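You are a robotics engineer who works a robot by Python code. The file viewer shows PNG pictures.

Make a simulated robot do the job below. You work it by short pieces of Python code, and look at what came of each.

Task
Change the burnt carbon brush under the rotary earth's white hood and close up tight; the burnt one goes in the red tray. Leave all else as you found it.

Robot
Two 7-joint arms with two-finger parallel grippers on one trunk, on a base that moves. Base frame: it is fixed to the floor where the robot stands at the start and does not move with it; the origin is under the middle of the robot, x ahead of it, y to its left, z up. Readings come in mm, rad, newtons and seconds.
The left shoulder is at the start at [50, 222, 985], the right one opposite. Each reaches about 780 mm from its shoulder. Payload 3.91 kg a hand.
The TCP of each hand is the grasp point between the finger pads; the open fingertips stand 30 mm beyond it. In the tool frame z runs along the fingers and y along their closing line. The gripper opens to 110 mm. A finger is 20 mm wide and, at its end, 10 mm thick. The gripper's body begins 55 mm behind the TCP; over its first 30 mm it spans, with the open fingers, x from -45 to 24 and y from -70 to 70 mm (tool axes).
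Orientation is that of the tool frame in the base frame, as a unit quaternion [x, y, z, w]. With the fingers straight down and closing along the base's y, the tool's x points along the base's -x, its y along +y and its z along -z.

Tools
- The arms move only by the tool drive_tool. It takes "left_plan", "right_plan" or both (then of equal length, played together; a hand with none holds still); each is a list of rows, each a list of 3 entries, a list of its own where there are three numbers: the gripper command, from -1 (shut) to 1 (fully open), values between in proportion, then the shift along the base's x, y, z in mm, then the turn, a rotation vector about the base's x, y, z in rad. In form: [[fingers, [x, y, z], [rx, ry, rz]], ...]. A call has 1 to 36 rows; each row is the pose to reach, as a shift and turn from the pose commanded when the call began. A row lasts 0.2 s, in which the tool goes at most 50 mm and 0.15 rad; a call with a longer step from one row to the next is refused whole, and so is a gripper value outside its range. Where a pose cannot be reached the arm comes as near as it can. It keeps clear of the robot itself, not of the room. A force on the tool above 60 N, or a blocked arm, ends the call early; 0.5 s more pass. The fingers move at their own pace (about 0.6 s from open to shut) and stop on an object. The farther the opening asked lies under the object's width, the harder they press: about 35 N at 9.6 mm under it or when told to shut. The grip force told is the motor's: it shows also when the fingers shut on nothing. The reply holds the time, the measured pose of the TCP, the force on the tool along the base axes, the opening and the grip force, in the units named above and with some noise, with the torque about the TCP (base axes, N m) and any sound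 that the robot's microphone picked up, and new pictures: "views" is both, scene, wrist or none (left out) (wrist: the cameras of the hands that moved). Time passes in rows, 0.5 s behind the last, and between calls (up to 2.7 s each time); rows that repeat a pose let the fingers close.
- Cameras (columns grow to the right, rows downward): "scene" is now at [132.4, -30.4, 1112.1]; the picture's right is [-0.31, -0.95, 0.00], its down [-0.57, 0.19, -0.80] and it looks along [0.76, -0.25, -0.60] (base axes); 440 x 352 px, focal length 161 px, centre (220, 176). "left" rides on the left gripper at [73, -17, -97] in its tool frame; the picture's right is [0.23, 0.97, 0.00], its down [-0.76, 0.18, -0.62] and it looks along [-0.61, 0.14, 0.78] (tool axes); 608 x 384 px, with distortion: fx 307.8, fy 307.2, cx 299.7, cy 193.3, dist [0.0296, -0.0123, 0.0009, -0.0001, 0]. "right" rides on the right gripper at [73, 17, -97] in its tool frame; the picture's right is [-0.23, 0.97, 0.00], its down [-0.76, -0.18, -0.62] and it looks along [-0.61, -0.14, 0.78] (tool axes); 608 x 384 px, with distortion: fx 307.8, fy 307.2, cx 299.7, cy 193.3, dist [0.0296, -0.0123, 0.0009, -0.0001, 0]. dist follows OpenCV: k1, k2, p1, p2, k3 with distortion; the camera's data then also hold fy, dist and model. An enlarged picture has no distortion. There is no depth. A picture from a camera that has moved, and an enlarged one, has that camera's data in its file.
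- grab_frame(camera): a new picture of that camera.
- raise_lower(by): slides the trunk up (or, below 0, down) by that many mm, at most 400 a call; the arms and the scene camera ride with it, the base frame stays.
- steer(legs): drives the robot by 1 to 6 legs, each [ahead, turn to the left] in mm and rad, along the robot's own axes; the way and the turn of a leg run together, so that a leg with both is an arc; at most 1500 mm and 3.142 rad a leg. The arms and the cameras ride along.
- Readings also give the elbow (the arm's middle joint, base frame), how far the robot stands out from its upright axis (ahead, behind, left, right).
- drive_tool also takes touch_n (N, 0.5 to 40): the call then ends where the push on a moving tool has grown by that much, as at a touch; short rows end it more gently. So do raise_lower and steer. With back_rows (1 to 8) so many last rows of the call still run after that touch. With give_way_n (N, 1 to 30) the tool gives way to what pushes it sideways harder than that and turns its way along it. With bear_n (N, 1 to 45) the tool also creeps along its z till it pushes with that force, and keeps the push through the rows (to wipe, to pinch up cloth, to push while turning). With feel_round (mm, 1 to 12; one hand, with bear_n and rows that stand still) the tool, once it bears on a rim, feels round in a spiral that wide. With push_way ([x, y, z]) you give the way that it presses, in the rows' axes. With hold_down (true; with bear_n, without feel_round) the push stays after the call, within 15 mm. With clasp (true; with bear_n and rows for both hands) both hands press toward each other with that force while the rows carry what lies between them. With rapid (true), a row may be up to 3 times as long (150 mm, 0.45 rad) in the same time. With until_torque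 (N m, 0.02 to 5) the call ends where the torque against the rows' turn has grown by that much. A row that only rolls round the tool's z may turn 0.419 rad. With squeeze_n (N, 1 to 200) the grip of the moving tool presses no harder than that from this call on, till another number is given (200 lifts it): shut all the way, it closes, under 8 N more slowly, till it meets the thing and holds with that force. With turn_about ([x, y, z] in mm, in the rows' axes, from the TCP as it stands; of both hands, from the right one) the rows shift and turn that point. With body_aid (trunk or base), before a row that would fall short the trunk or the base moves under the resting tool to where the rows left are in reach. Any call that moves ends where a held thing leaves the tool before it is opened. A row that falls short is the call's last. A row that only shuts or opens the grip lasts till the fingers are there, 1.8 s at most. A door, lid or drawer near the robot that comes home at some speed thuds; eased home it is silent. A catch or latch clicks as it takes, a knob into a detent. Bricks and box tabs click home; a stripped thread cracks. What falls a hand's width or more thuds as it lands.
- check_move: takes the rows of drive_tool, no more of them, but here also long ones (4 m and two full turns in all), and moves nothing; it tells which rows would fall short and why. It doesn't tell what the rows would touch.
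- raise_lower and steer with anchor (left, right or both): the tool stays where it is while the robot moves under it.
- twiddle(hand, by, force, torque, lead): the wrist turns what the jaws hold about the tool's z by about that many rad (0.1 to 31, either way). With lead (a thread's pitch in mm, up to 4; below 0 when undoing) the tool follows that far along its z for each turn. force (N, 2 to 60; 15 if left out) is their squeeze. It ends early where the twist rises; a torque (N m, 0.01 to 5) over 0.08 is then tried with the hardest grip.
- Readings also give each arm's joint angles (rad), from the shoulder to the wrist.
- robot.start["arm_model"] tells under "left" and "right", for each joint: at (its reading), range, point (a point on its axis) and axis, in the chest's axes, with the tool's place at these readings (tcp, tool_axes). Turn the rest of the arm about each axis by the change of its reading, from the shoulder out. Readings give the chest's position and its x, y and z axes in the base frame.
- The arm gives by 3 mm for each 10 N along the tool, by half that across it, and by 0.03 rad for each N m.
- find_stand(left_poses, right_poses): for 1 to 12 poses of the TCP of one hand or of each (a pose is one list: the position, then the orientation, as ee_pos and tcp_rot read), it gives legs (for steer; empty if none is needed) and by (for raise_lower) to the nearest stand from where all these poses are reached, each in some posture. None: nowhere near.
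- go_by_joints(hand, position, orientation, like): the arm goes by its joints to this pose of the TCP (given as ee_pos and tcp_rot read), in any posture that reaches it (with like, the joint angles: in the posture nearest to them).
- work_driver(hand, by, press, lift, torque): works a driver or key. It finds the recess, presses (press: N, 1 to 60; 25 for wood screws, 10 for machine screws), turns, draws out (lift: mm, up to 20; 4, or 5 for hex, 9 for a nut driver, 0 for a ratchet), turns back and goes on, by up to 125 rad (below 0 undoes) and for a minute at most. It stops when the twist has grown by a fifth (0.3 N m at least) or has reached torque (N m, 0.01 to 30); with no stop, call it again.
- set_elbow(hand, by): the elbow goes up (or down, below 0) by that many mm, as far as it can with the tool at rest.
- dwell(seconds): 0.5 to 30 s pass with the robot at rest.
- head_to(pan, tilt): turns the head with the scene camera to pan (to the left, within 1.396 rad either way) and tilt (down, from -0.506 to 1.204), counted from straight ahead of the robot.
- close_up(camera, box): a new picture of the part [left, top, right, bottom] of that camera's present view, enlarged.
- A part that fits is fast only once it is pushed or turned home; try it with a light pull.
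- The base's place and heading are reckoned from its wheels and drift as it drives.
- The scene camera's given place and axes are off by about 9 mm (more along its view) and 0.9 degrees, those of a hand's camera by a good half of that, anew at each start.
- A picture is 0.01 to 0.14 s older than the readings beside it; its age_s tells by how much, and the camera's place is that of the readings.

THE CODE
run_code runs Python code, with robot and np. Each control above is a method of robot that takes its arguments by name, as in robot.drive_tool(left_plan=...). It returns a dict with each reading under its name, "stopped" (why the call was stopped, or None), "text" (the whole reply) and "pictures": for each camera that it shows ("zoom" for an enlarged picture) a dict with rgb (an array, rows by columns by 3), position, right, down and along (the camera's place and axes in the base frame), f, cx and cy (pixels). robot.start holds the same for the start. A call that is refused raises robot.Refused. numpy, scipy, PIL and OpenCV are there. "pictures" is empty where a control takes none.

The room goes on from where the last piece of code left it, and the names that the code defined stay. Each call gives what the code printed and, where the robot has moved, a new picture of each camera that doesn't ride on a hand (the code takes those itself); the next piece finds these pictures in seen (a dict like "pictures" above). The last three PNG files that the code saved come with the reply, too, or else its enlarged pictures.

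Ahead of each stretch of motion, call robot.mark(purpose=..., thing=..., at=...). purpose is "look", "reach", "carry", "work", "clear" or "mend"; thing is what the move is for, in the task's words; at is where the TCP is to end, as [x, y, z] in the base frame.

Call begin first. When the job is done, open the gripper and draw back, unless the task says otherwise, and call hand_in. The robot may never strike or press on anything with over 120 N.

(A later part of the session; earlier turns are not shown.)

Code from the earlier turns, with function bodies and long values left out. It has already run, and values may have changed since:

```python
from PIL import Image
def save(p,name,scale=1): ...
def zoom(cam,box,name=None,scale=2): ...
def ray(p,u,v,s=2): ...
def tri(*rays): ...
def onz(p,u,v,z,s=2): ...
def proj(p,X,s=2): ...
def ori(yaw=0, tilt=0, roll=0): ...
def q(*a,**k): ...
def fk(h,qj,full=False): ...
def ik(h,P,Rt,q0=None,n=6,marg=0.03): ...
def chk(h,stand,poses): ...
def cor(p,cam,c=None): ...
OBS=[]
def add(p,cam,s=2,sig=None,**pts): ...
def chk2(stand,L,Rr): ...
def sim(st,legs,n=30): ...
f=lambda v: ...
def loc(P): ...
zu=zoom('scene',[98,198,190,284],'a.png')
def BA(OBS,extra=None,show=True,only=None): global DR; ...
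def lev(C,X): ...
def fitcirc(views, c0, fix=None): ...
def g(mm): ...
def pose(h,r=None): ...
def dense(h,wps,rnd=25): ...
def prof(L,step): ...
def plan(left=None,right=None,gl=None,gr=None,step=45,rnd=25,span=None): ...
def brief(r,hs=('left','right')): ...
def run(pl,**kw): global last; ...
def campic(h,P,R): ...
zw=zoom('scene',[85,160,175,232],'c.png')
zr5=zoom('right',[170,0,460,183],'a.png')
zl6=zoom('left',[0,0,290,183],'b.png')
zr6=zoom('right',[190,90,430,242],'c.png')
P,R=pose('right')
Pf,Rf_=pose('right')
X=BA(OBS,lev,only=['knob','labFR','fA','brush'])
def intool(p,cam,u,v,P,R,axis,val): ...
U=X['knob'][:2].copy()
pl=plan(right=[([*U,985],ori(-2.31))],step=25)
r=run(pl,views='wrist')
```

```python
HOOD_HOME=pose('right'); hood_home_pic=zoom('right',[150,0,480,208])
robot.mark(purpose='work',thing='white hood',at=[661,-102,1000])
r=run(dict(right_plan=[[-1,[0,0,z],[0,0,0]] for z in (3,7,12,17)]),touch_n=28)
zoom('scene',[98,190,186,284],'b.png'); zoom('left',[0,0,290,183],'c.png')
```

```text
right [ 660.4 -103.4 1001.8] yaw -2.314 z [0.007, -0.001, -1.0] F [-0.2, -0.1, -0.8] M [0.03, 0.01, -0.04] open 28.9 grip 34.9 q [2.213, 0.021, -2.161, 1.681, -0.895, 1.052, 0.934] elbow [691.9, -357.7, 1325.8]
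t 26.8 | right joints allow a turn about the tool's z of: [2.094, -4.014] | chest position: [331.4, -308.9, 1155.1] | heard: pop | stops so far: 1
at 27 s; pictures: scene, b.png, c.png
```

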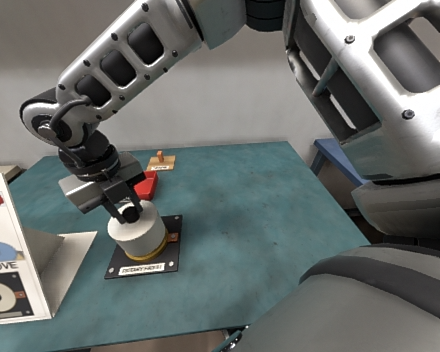

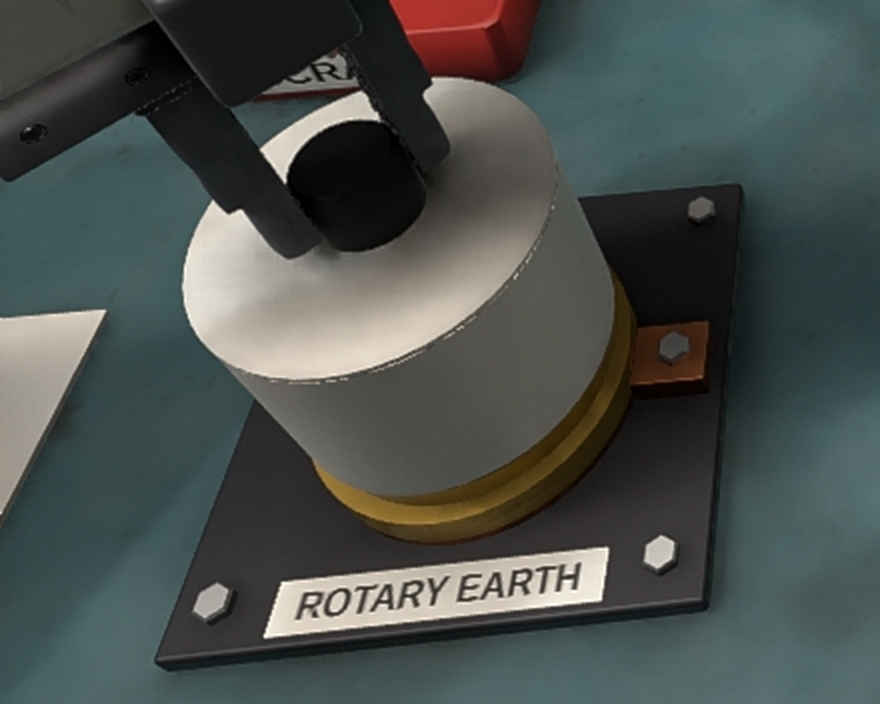

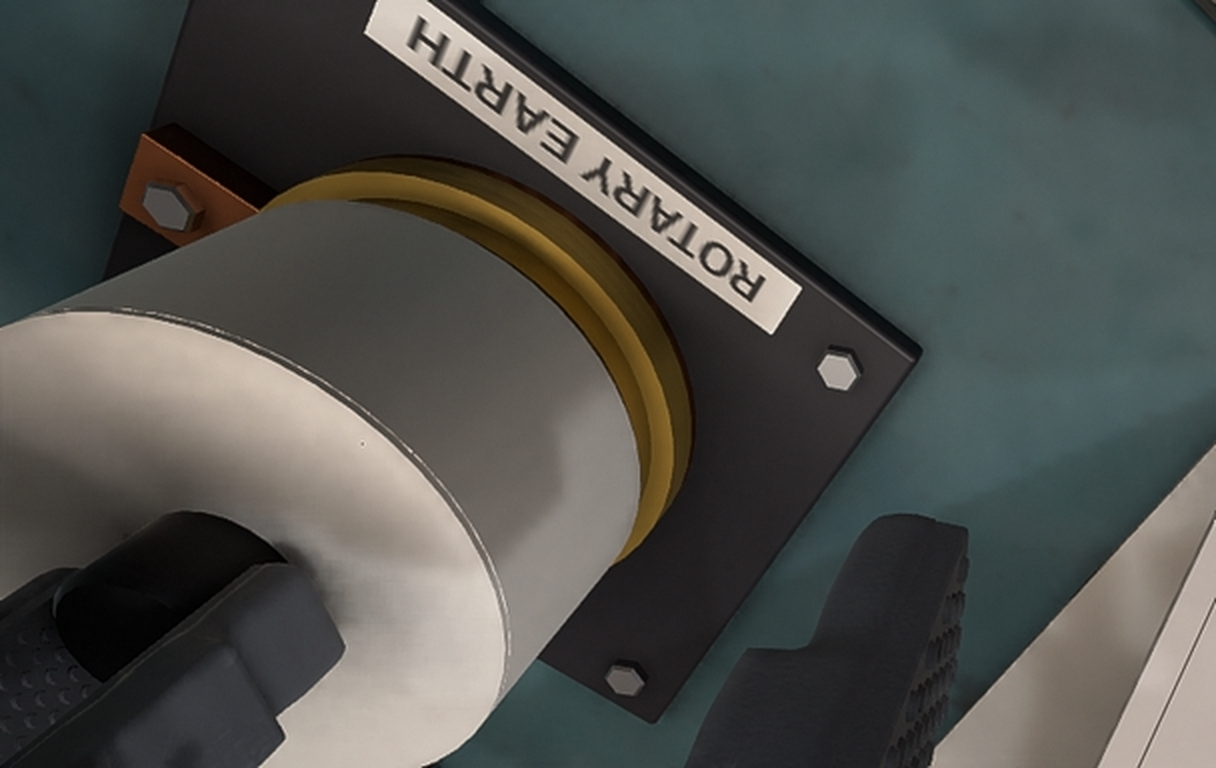

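```python
HP=np.array([780,-510.])
robot.mark(purpose='carry',thing='white hood',at=[780,-510,954])
pl=plan(right=[([*U,1090],None),([720,-300,1090],None),([*HP,1010],None),([*HP,961],None)],rnd=22)
print(robot.check_move(**pl)['text'])
r=run(pl)
r=run(dict(right_plan=[[-1,[0,0,-z],[0,0,0]] for z in (3,5,7,9,11,13)]),touch_n=3)
zu2=zoom('scene',[103,200,183,280],'a.png'); zl7=zoom('left',[0,0,290,183],'b.png'); zoom('right',[150,0,480,208],'c.png')
```

```text
every row is in reach
right [ 779.5 -510.3  960.1] yaw -2.312 z [0.005, -0.002, -1.0] F [-0.3, 0.1, -1.5] M [0.01, -0.02, 0.01] open 28.9 grip 34.8 q [2.149, 1.681, -2.131, 2.21, -1.616, 1.616, 0.206] elbow [616.1, -745.4, 1135.5]
t 30.3 | right joints allow a turn about the tool's z of: [2.793, -3.142] | chest position: [331.4, -308.9, 1155.3] | stops so far: 1
right [ 779.6 -509.5  957.8] yaw -2.314 z [0.008, 0.001, -1.0] F [-0.5, -0.5, 0.8] M [0.05, 0.01, 0.01] open 28.9 grip 34.6 q [2.142, 1.674, -2.136, 2.204, -1.621, 1.602, 0.208] elbow [613.6, -746.4, 1136.9]
t 31.4 | right joints allow a turn about the tool's z of: [2.793, -3.142] | chest position: [331.3, -308.9, 1155.3] | stops so far: 1 | stopped in row 3 (right hand): the force on the tool changed by as much as was asked; the commanded pose now lies on the row's line, as far along as the tool got
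at 31 s; pictures: scene, a.png, b.png, c.png
```

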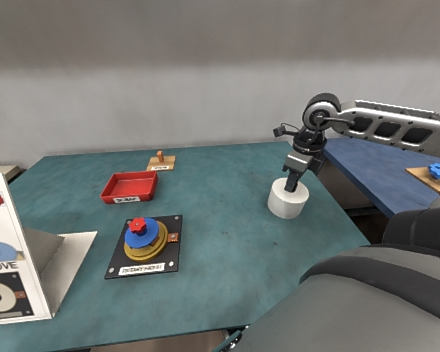

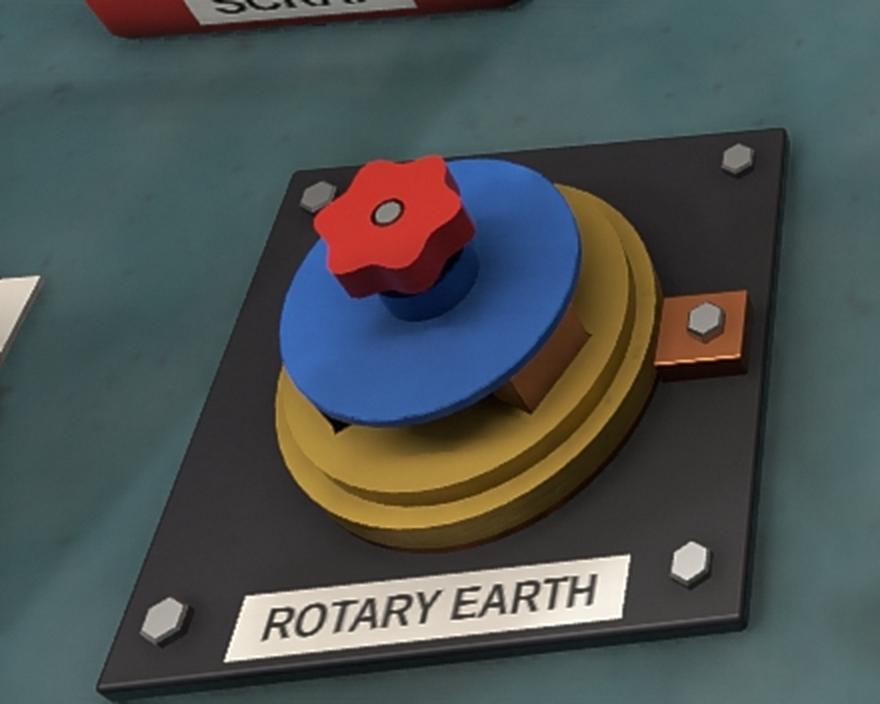

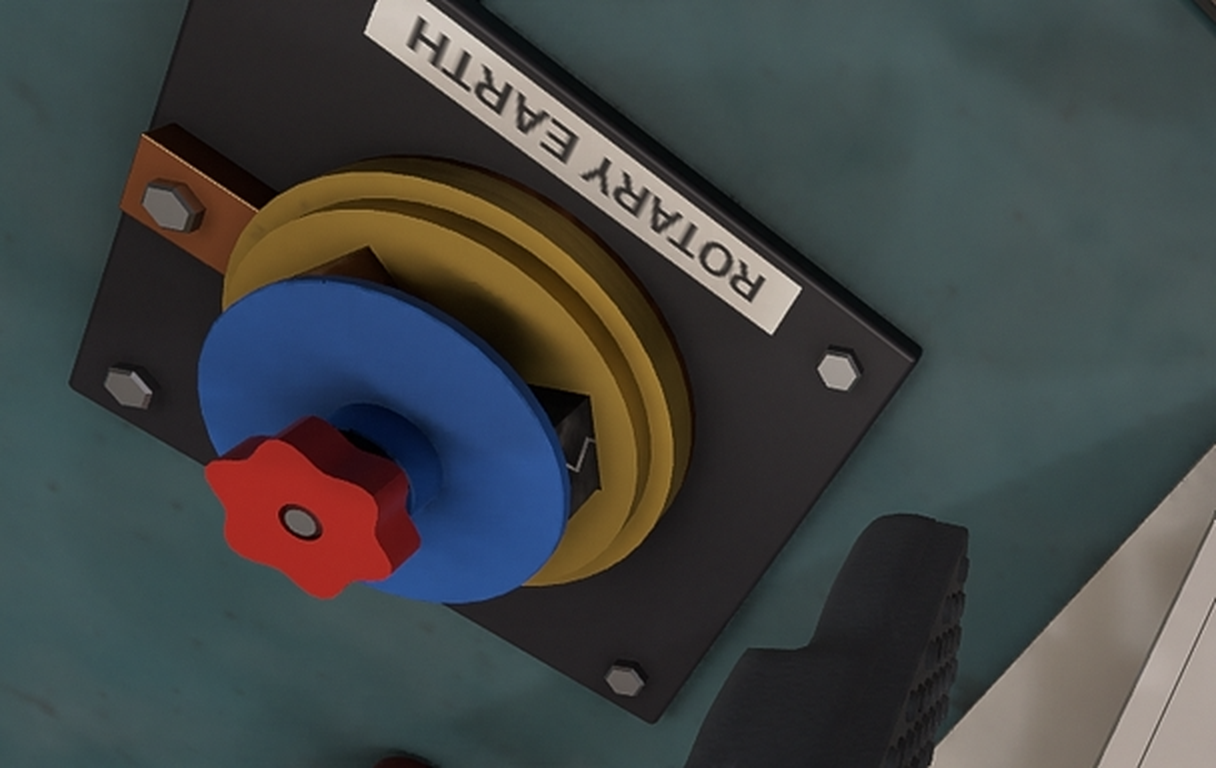

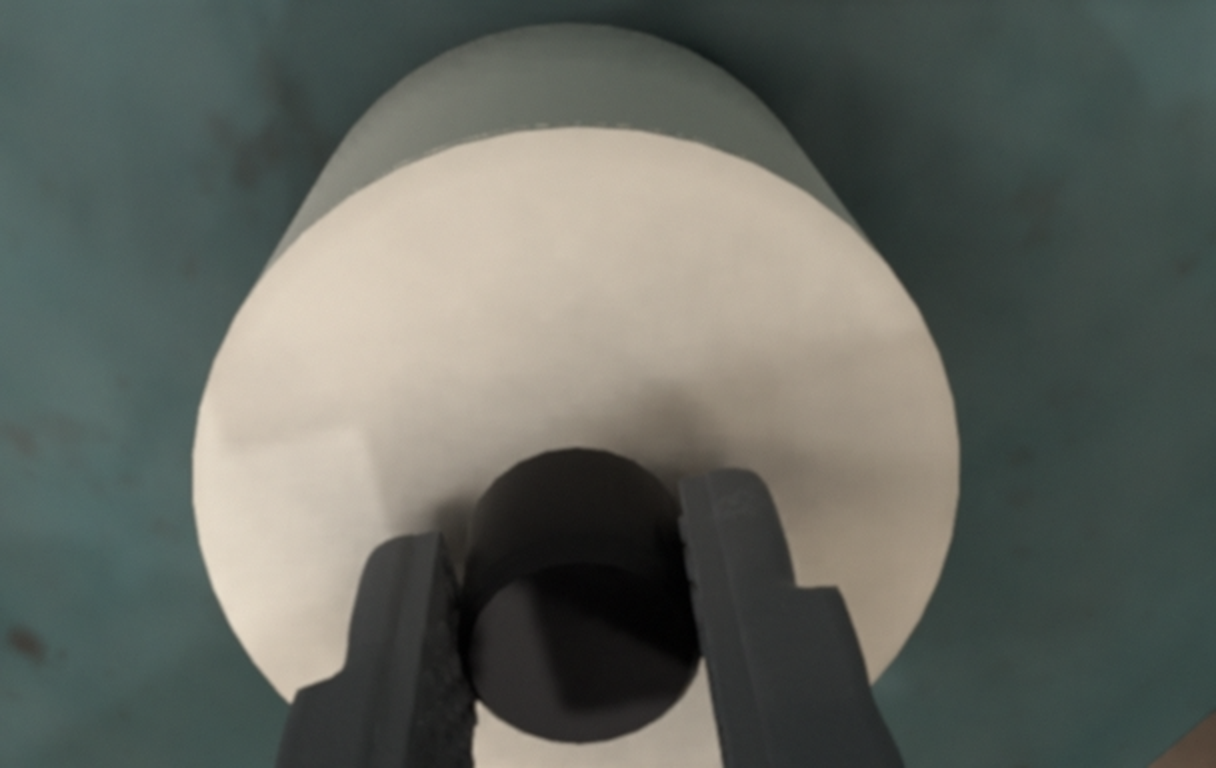

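```python
HOOD_TAB=pose('right'); hood_tab_pic=zoom('right',[150,0,480,208])
Image.fromarray(np.vstack([hood_home_pic['rgb'],hood_tab_pic['rgb']])).save('c.png')
zn=zoom('scene',[120,210,160,242],'a.png'); zln=zoom('left',[30,70,150,146],'b.png')
print(zn['f'],zln['f'])
```

```text
1771.7 1562.4
at 31 s; pictures: c.png, a.png, b.png
```

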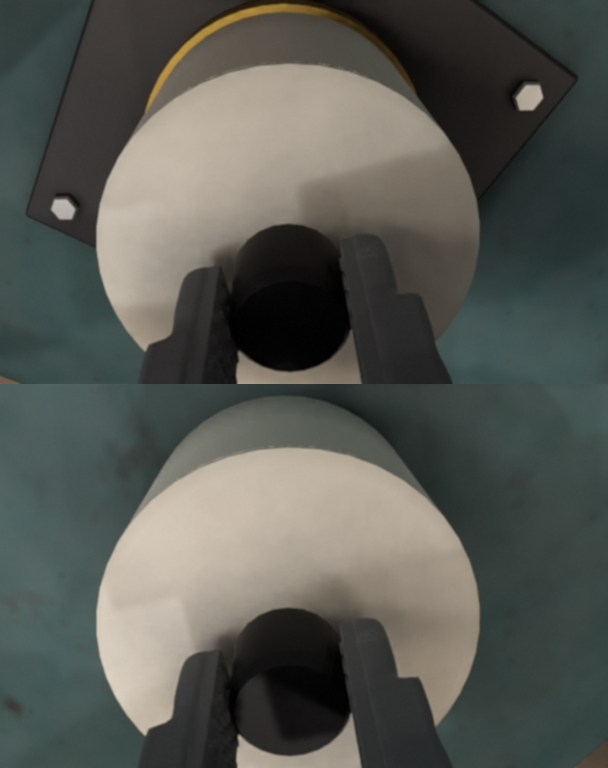

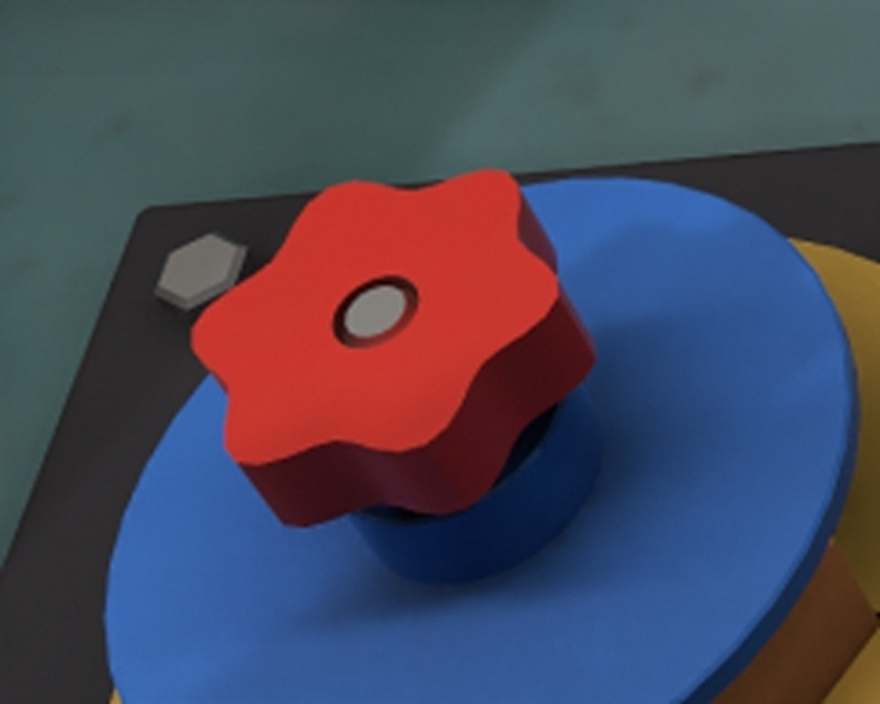

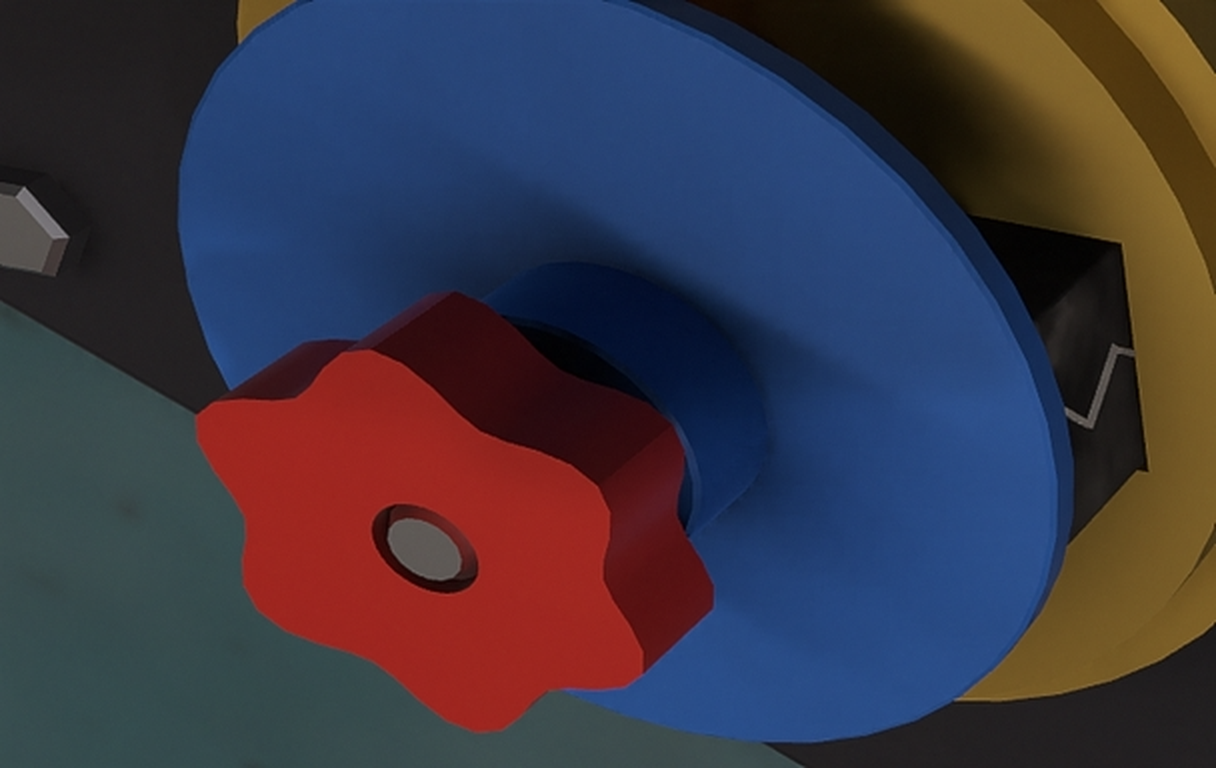

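```python
znc=cor(zn,'scene'); zlnc=cor(zln,'left')
S,e=tri(ray(znc,375,311),ray(zlnc,425,548)); print('stud',S,e)
for pc,pts in ((znc,[(503,170),(558,292),(412,449),(240,462),(191,337),(345,181)]),(zlnc,[(358,349),(598,484),(642,677),(496,731),(255,607),(197,412)])):
    P=np.array([onz(pc,u,v,S[2]) for u,v in pts]); c=P.mean(0); d=P-c
    print(c,np.linalg.norm(d,axis=1),np.round(np.arctan2(d[:,1],d[:,0]),2).tolist(),np.round(np.arctan2(d[:,1],d[:,0])%(np.pi/3),2).tolist())
def zbelow(pc,P,u,v):
    zz=np.arange(P[2]-60,P[2]+5,0.1); pr=proj(pc,np.c_[np.full_like(zz,P[0]),np.full_like(zz,P[1]),zz]); e=np.linalg.norm(pr-[u,v],axis=1); return round(zz[e.argmin()],1),round(e.min(),1)
print('nut bottom',zbelow(znc,onz(znc,240,462,S[2]),292,526),zbelow(zlnc,onz(zlnc,358,349,S[2]),452,292))
print('plate top',fitcirc([(zn,'scene',[(105,610),(210,375),(620,178),(790,240),(850,400),(780,600)]),(zln,'left',[(179,200),(230,390),(790,741),(1057,490),(900,190)])],[*S[:2],910,42],[0,1]))
print('hub base',fitcirc([(zn,'scene',[(460,583),(560,535),(604,445)]),(zln,'left',[(580,261),(700,320),(768,430)])],[*S[:2],910,13],[0,1]))
print('hub top',fitcirc([(zn,'scene',[(415,525),(520,480),(560,420)]),(zln,'left',[(510,313),(620,358),(702,490)])],[*S[:2],920,13],[0,1,3]))
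print('brass top',fitcirc([(zu2,'scene',[(300,440),(400,492),(520,445),(600,365),(629,280)]),(zl7,'left',[(370,209),(500,262),(600,370),(637,480)])],[*S[:2],885,48],[0,1]))
print('brass ledge',fitcirc([(zu2,'scene',[(300,480),(410,528),(540,475),(625,385),(654,290)]),(zl7,'left',[(370,171),(520,225),(630,340),(675,460)])],[*S[:2],875,55],[0,1]))
```

```text
stud [ 660.6 -102.2  941.6] [0.1, 0.1]
[ 660.4 -102.4  941.6] [19.  18.8 18.8 18.9 18.9 19. ] [-0.41, -1.47, -2.61, 2.72, 1.71, 0.52] [0.64, 0.63, 0.54, 0.62, 0.66, 0.52]
[ 660.6 -102.1  941.6] [18.8 19.1 19.2 18.9 19.4 19.3] [-2.47, 2.7, 1.63, 0.7, -0.45, -1.5] [0.67, 0.61, 0.58, 0.7, 0.59, 0.6]
nut bottom (np.float64(928.0), np.float64(3.9)) (np.float64(927.7), np.float64(5.5))
plate top (array([ 660.6, -102.2,  906.1,   39.9]), np.float64(0.7642715528740709))
hub base (array([ 660.6, -102.2,  907.7,   13.4]), np.float64(0.37471828890203795))
hub top (array([ 660.6, -102.2,  919.7,   13. ]), np.float64(0.29794036525777656))
brass top (array([ 660.6, -102.2,  883.9,   48.4]), np.float64(1.339925187571552))
brass ledge (array([ 660.6, -102.2,  874.3,   54.2]), np.float64(1.4697925797828404))
at 31 s; pictures: none, as the robot has not moved
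```

```python
U=S[:2].copy()
robot.mark(purpose='clear',thing='white hood',at=[780,-510,1030])
r=run(dict(right_plan=[[g(52),[0,0,0],[0,0,0]]]))
robot.mark(purpose='reach',thing='red star nut',at=[660.6,-102.2,951])
RW=np.array([760,-340,1040.])
pl=plan(left=[([600,-85,1060],None),([*U,1020],ori(0.61)),([*U,985],None)],right=[([*HOOD_TAB[0][:2],1030],None),(RW,None)])
print(robot.check_move(**pl)['text'])
r=run(pl)
zl8=zoom('left',[130,0,460,208],'a.png'); zw2=zoom('scene',[98,180,178,244],'b.png'); zoom('scene',[170,60,320,230],'c.png')
```

```text
right [ 780.7 -510.   958.5] yaw -2.314 z [0.008, 0.001, -1.0] F [0.2, 0.4, 0.0] M [-0.04, -0.01, 0.02] open 52.1 grip 0.0 q [2.142, 1.677, -2.136, 2.21, -1.623, 1.604, 0.209] elbow [613.6, -746.4, 1136.9]
t 31.9 | left_mean force: [-0.11, 0.5, 0.12] | right_mean force: [0.02, -0.22, -0.09] | right joints allow a turn about the tool's z of: [2.793, -3.142] | chest position: [331.3, -308.9, 1155.3] | stops so far: 1
every row is in reach
left [ 658.6 -101.4  983.9] yaw 0.609 z [0.0, 0.0, -1.0] F [0.9, -0.2, -1.1] M [-0.01, -0.03, 0.04] open 58.6 grip 0.0 q [1.773, 0.361, -1.73, 1.827, -1.408, 1.44, -1.58] elbow [477.8, 119.7, 1208.9]
right [ 759.  -339.5 1038. ] yaw -2.314 z [0.009, -0.0, -1.0] F [0.0, -0.6, 0.6] M [0.01, -0.02, -0.03] open 52.1 grip 0.1 q [2.145, 1.014, -1.976, 2.124, -1.279, 1.501, 0.703] elbow [727.8, -626.5, 1242.1]
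t 34.0 | left joints allow a turn about the tool's z of: [1.396, -5.061] | right joints allow a turn about the tool's z of: [2.443, -3.665] | chest position: [331.3, -309.0, 1155.3] | stops so far: 1
at 34 s; pictures: scene, a.png, b.png, c.png
```

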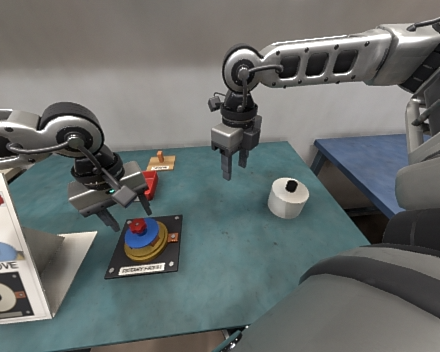

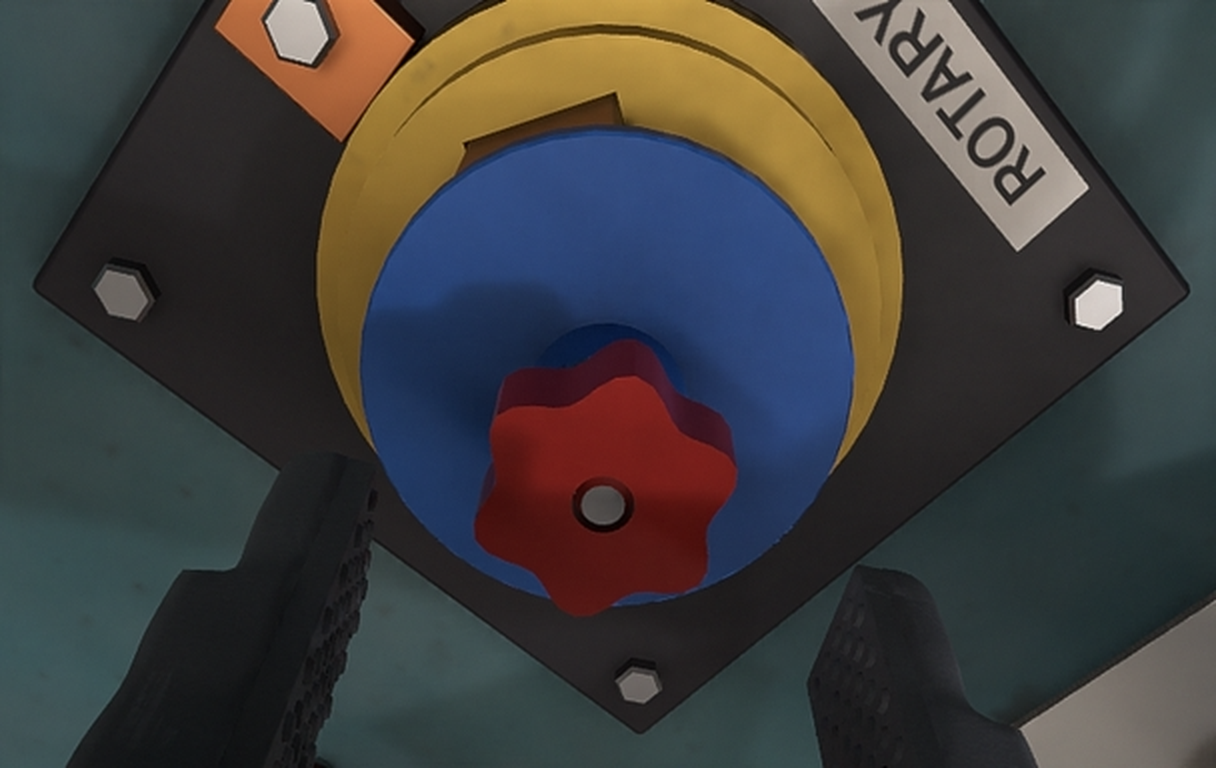

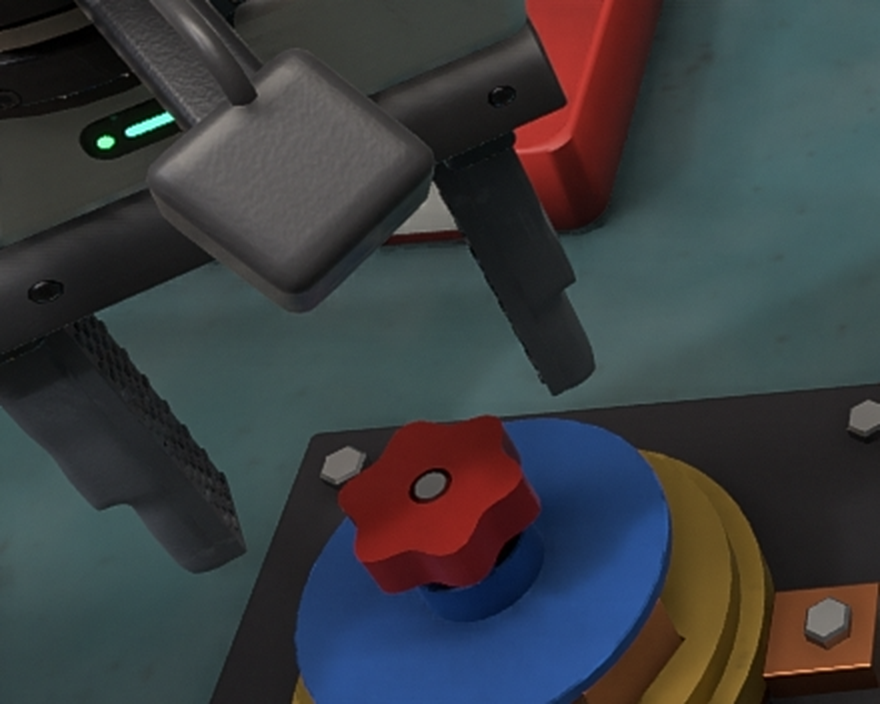

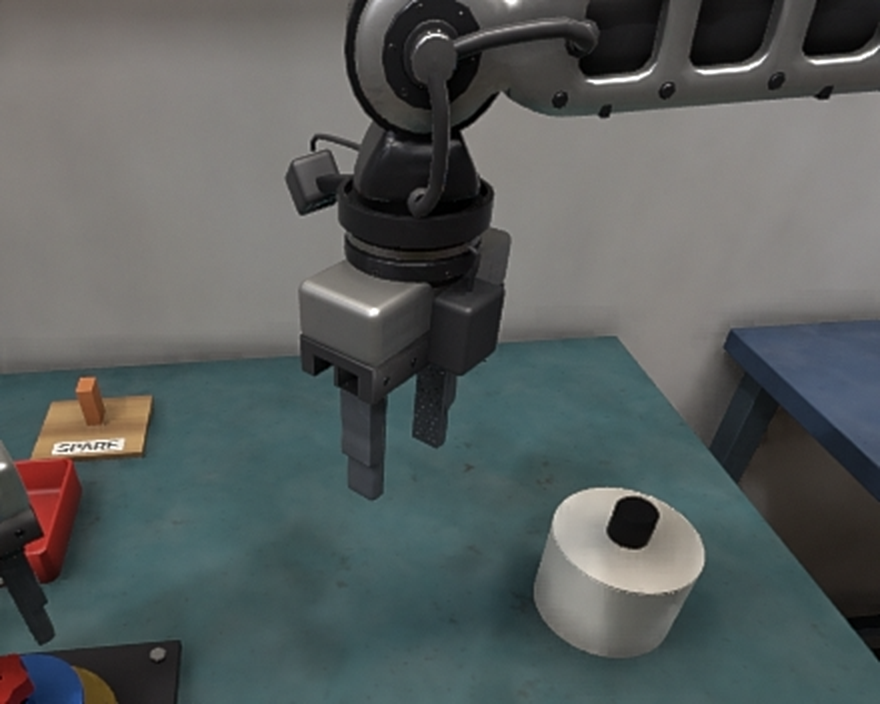

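```python
add(zl8,'left',boltBR=(122,292),boltFL=(1098,305),boltBL=(638,686),lug=(296,33),stud=(603,505),labFL=(1088,187),labBL=(1019,250))
add(zl7,'left',boltBR=(124,386)); add(zln,'left',stud=(425,548)); add(zn,'scene',stud=(375,311),boltBL=(198,268))
def lev(C,X):
    b=np.array([X[k] for k in ('boltFR','boltFL','boltBR','boltBL')]); l=np.array([X[k][2] for k in ('labFR','labFL','labBR','labBL')])
    return np.r_[(b[:,2]-b[:,2].mean())/0.2,(l-l.mean())/0.2,(b.mean(0)-X['knob'])[:2]/0.4,(b.mean(0)-X['stud'])[:2]/0.2]
X=BA(OBS,lev,only=['knob','labFR','stud','brush'])
P,R=pose('left'); print(onz(cor(zl8,'left'),603,505,X['stud'][2]))
for z in (25,28,30): print(z,[intool(zl8,'left',u,v,P,R,2,z) for u,v in [(375,464),(858,565),(808,684)]],[intool(zw2,'scene',u,v,P,R,2,z) for u,v in [(246,551),(555,396)]])
```

```text
scene [-0.0086, -0.0049, 0.0126] [ 8.3  3.2 -9.3] [0.7 1.5 1. ]
left [-0.0028, 0.0025, -0.0042] [ 1.1  0.1 -5.9] [0.5 1.2 1.4]
right [-0.0057, -0.0007, 0.0025] [-0.5  0.4 -7.1] [0.6 1.2 1.5]
drift [4.02, 5.305, -0.01]
brush [1029.   -45.3  898.9] [2.4 0.9 2.1]
knob [ 660.2 -103.7  978.1] [0.4 0.4 1.7]
labFR [ 588.6 -161.5  856.7] [0.5 0.4 1.8]
stud [ 660.  -103.2  944.3] [0.4 0.4 1.8]
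rms 0.7186653151255612 max 4.195787346145548
[ 660.  -103.1  944.3]
25 [array([  6.5, -31.9,  25. ]), array([ 6.8, 30.3, 25. ]), array([-13.1,  30.4,  25. ])] [array([ 5.8, 29.5, 25. ]), array([  5.8, -31.6,  25. ])]
28 [array([  4.9, -32.3,  28. ]), array([ 5.2, 31.4, 28. ]), array([-15.1,  31.5,  28. ])] [array([ 3.2, 30.1, 28. ]), array([  3.2, -31.5,  28. ])]
30 [array([  3.8, -32.5,  30. ]), array([ 4.1, 32.1, 30. ]), array([-16.5,  32.2,  30. ])] [array([ 1.4, 30.6, 30. ]), array([  1.5, -31.4,  30. ])]
at 34 s; pictures: none, as the robot has not moved
```

```python
Pl_,Rl_=pose('left')
FT=[(zr6,'right',Pf,Rf_,64.5,[(1,-1,225,311),(-1,-1,291,467),(1,1,927,164)],0.001),
    (zw,'scene',Pf,Rf_,64.5,[(-1,-1,261,580),(-1,1,566,383)],0.004),
    (zl8,'left',Pl_,Rl_,58.6,[(1,-1,375,464),(1,1,858,565),(-1,1,808,684)],0.001),
    (zw2,'scene',Pl_,Rl_,58.6,[(1,1,246,551),(1,-1,555,396)],0.004)]
FG=np.array([9.8,0.9,27.])
def ftres(C,fg):
    res=[(fg-[9.8,0.8,30])/[0.3,0.6,2.5]]
    for p,cam,P,R,o,pts,sig in FT:
        pts=np.array(pts,float); T=P+R.apply(np.c_[pts[:,0]*fg[0],pts[:,1]*(o/2+fg[1]),np.full(len(pts),fg[2])])
        res.append(((proj(cor(p,cam,C[cam]),T)-pts[:,2:])/(2*p['f'])/sig).ravel())
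    return np.concatenate(res)
def ext(C,X):
    global FGfit
    r0=ftres(C,FG); J=np.array([(ftres(C,FG+0.1*e)-r0)/0.1 for e in np.eye(3)]).T
    d=np.linalg.lstsq(J,-r0,rcond=None)[0]; FGfit=FG+d
    return np.r_[lev(C,X),ftres(C,FGfit)]
OBS[:]=[(*o[:5],0.003) for o in OBS]
X=BA(OBS,ext,only=['knob','labFR','stud','brush']); print(FGfit)
print(onz(cor(zl8,'left'),603,505,X['stud'][2]),onz(cor(zr5,'right'),561,548,X['knob'][2]))
z=FGfit[2]; print([intool(zl8,'left',u,v,Pl_,Rl_,2,z) for u,v in [(375,464),(858,565),(808,684)]],[intool(zw2,'scene',u,v,Pl_,Rl_,2,z) for u,v in [(246,551),(555,396)]])
print([intool(zr6,'right',u,v,Pf,Rf_,2,z) for u,v in [(225,311),(291,467),(927,164)]],[intool(zw,'scene',u,v,Pf,Rf_,2,z) for u,v in [(261,580),(566,383)]])
```

```text
scene [-0.0094, -0.004, 0.0128] [ 7.8  7.  -7.1] [1.1 1.5 1.1]
left [-0.0028, 0.0, -0.0042] [ 2.9 -3.4 -2.3] [0.2 1.  1.3]
right [-0.0037, -0.0002, 0.0007] [-1.  -1.4 -3.2] [0.2 1.  1.3]
drift [4.573, 4.954, -0.009]
brush [1028.   -45.5  894. ] [4.7 1.6 2.9]
knob [ 659.1 -103.4  973.5] [0.3 0.3 1.6]
labFR [ 587.6 -161.2  852.2] [0.7 0.6 1.6]
stud [ 658.9 -103.   939.6] [0.3 0.3 1.7]
rms 0.417599457438804 max 1.9042024849053691
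[ 9.5  0.8 26. ]
[ 658.6 -102.6  939.6] [ 659.2 -103.8  973.5]
[array([  9.4, -30.2,  26. ]), array([ 9.7, 30.1, 26. ]), array([-9.6, 30.1, 26. ])] [array([ 9.5, 29.3, 26. ]), array([  9.6, -31. ,  26. ])]
[array([  9.5, -33.1,  26. ]), array([ -9.5, -33.1,  26. ]), array([ 9.6, 33.1, 26. ])] [array([ -9.7, -33.8,  26. ]), array([-8.9, 32.2, 26. ])]
at 34 s; pictures: none, as the robot has not moved
```

```python
U=np.array([658.8,-102.8])
pl=plan(left=[([*U,950],ori(0.61))],step=20,gl=g(50))
pl['left_plan']+=[[-1,*pl['left_plan'][-1][1:]]]
r=run(pl)
nut0=zoom('left',[200,60,400,186],'a.png'); zoom('scene',[110,200,170,248],'b.png')
P,R=pose('left'); print(proj(cor(nut0,'left'),[P[0],P[1],939.6]))
```

```text
left [ 661.2 -103.2  951.6] yaw 0.609 z [0.001, -0.002, -1.0] F [0.5, -1.2, 0.3] M [-0.06, 0.0, -0.01] open 31.3 grip 34.9 q [1.73, 0.351, -1.789, 1.829, -1.468, 1.374, -1.567] elbow [480.7, 118.4, 1192.2]
t 35.4 | left joints allow a turn about the tool's z of: [1.396, -5.061] | chest position: [332.2, -309.3, 1153.6] | stops so far: 1
[[551.3 711. ]]
at 35 s; pictures: scene, a.png, b.png
```

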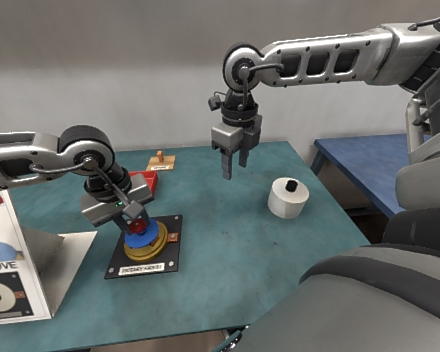

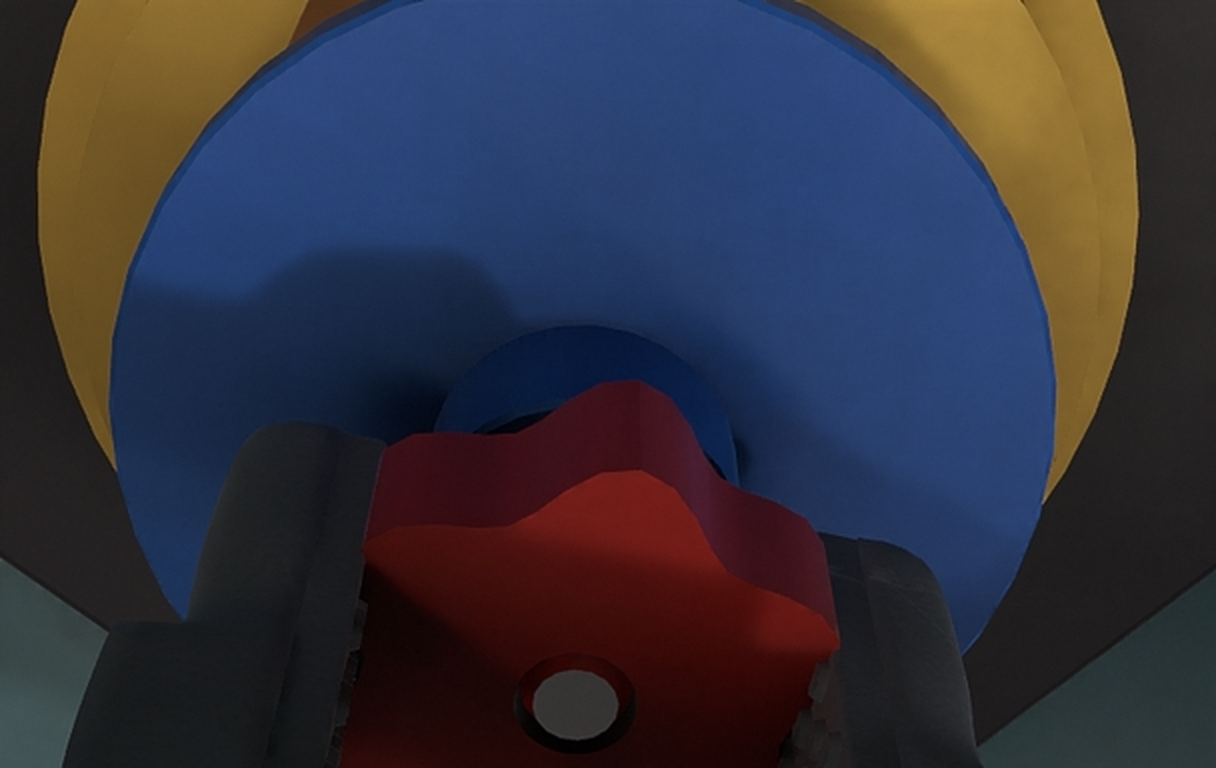

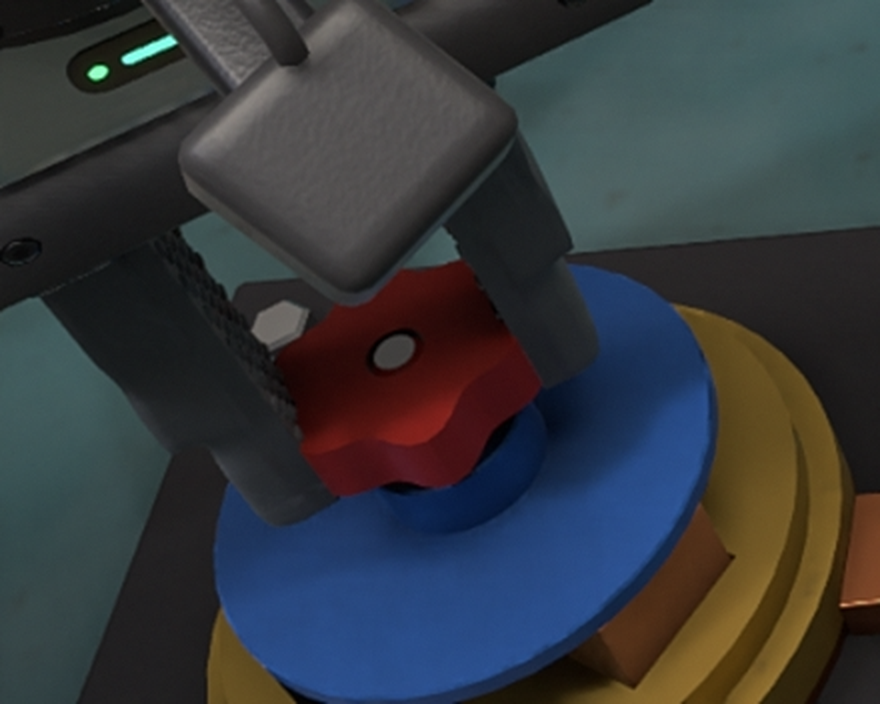

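```python
P,R=pose('left')
print([intool(nut0,'left',u,v,P,R,2,26) for u,v in [(385,443),(820,533)]])
print([intool(nut0,'left',575,704,P,R,2,z) for z in (9,10,11,12,13)])
print([intool(nut0,'left',u,v,P,R,2,12) for u,v in [(363,550),(838,640),(635,470)]])
print(R.inv().apply(nut0['position']-P),Rl_.inv().apply(zl8['position']-Pl_))
for i in range(3):
    r=robot.grab_frame(camera='left'); print(r['pictures']['left']['position'],r['text'][:300])
print(robot.grab_frame(camera='scene')['pictures']['scene']['position'],zw2['position'],zu['position'])
```

```text
[array([ 10.5, -14.9,  26. ]), array([10.7, 17.9, 26. ])]
[array([3.1, 1.1, 9. ]), array([ 2.4,  1.2, 10. ]), array([ 1.7,  1.4, 11. ]), array([ 1. ,  1.5, 12. ]), array([ 0.3,  1.7, 13. ])]
[array([ 10., -15.,  12.]), array([10.5, 18. , 12. ]), array([20. ,  1.2, 12. ])]
[ 72.2 -16.  -96.7] [ 71.4 -17.2 -97.7]
[ 611.1 -157.5 1048.4] taken
[ 611.1 -157.5 1048.4] taken
[ 611.1 -157.5 1048.4] taken
[ 460.6 -291.  1273.5] [ 460.5 -291.  1274.3] [ 460.7 -290.9 1273.8]
at 35 s; pictures: none, as the robot has not moved
```

```python
NUT_HOME=pose('left')
robot.mark(purpose='work',thing='red star nut',at=[660,-103,952])
A=[0.12,0.35,0.7]+list(np.linspace(0.7,4.19,10)[1:])
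r=run(dict(left_plan=[[-1,[0,0,1.0*a/4.19],[0,0,float(a)]] for a in A]),until_torque=1.5)
nut1=zoom('left',[200,80,400,206],'a.png'); zn1=zoom('scene',[110,200,170,248],'b.png')
```

```text
left [ 659.4 -105.4  952.2] yaw -1.476 z [-0.001, -0.001, -1.0] F [-1.9, -4.0, 0.7] M [0.1, -0.03, -0.07] open 31.3 grip 34.4 q [1.909, 0.29, -1.993, 1.829, -1.318, 1.189, 2.597] elbow [481.4, 98.4, 1244.4]
t 38.3 | left joints allow a turn about the tool's z of: [5.585, -0.873] | chest position: [331.4, -308.5, 1155.0] | stops so far: 1
at 38 s; pictures: scene, a.png, b.png
```

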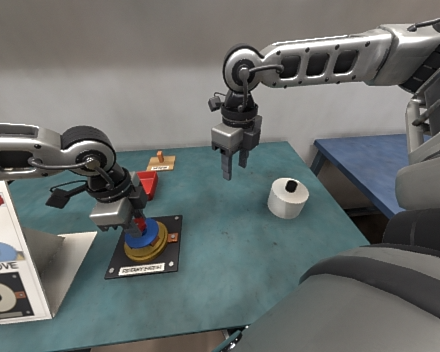

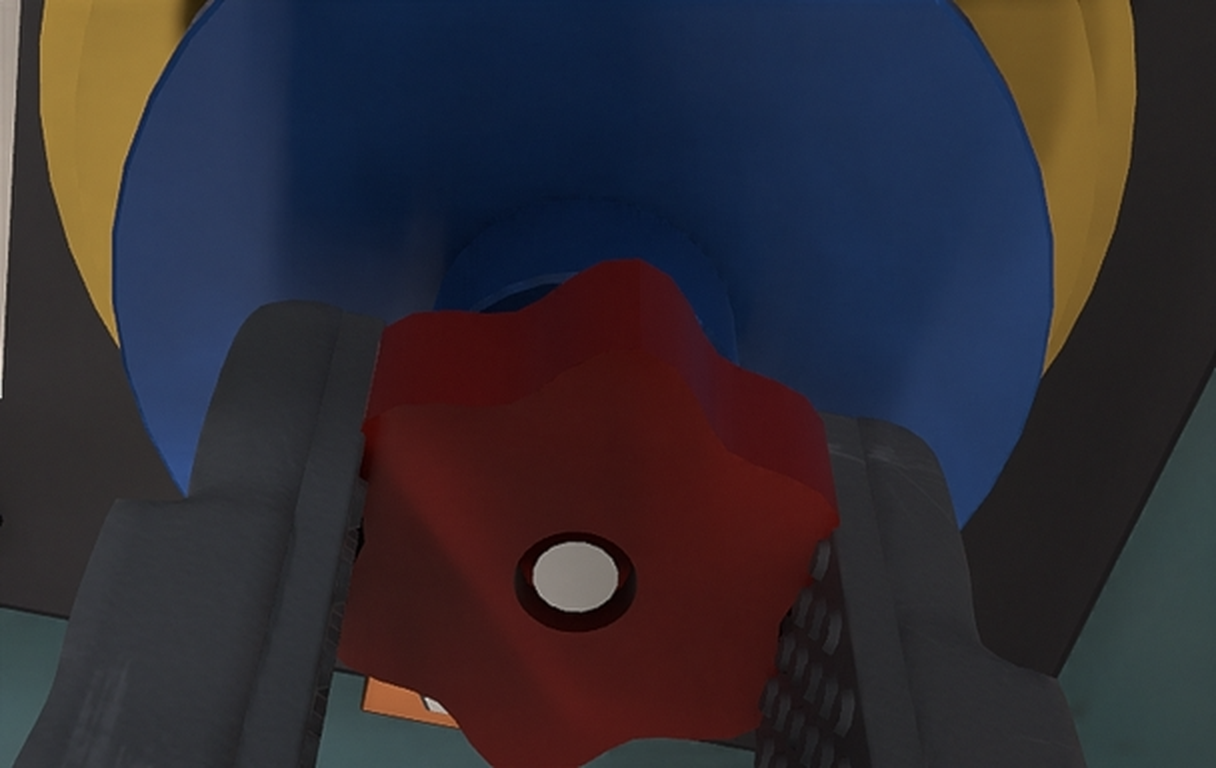

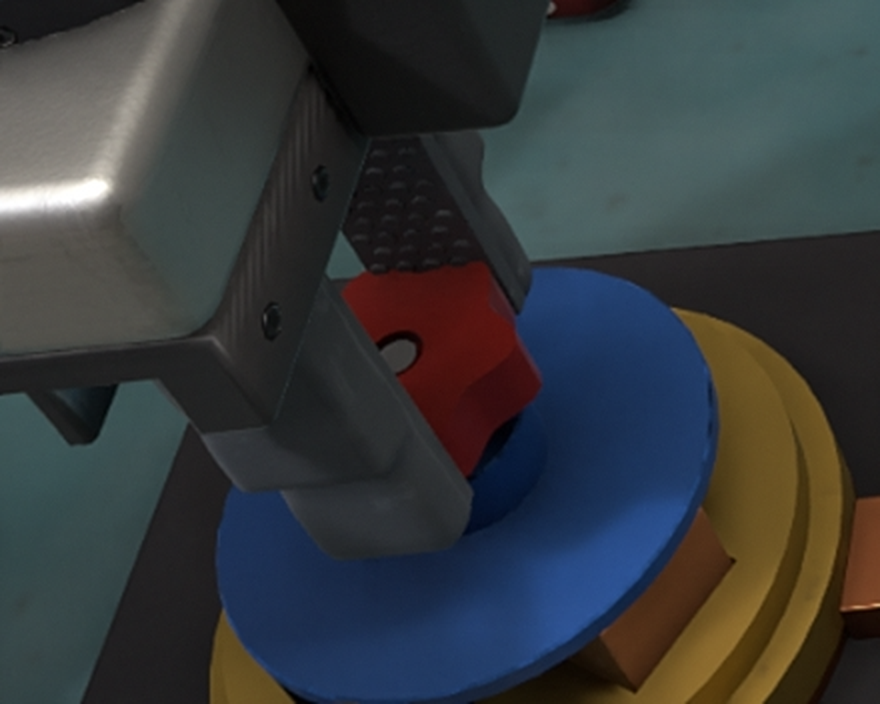

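```python
r=robot.twiddle(hand='left',by=-31,force=20,lead=-1.25); last=r; brief(r,['left'])
nut2=zoom('left',[200,80,400,206],'a.png'); zn2=zoom('scene',[110,200,170,248],'b.png')
```

```text
left [ 659.5 -103.1  961.9] yaw -0.934 z [0.001, -0.012, -1.0] F [-0.5, 0.0, 0.2] M [-0.01, 0.03, -0.04] open 31.5 grip 17.2 q [2.157, 0.171, -2.241, 1.833, -1.035, 0.956, 3.002] elbow [479.6, 61.2, 1304.9]
t 90.5 | chest position: [331.3, -308.4, 1153.8] | stops so far: 1 | fingers rolled: -22.515 | strokes: 8 | stopped: it has come off its thread and is still held
at 91 s; pictures: scene, a.png, b.png
```

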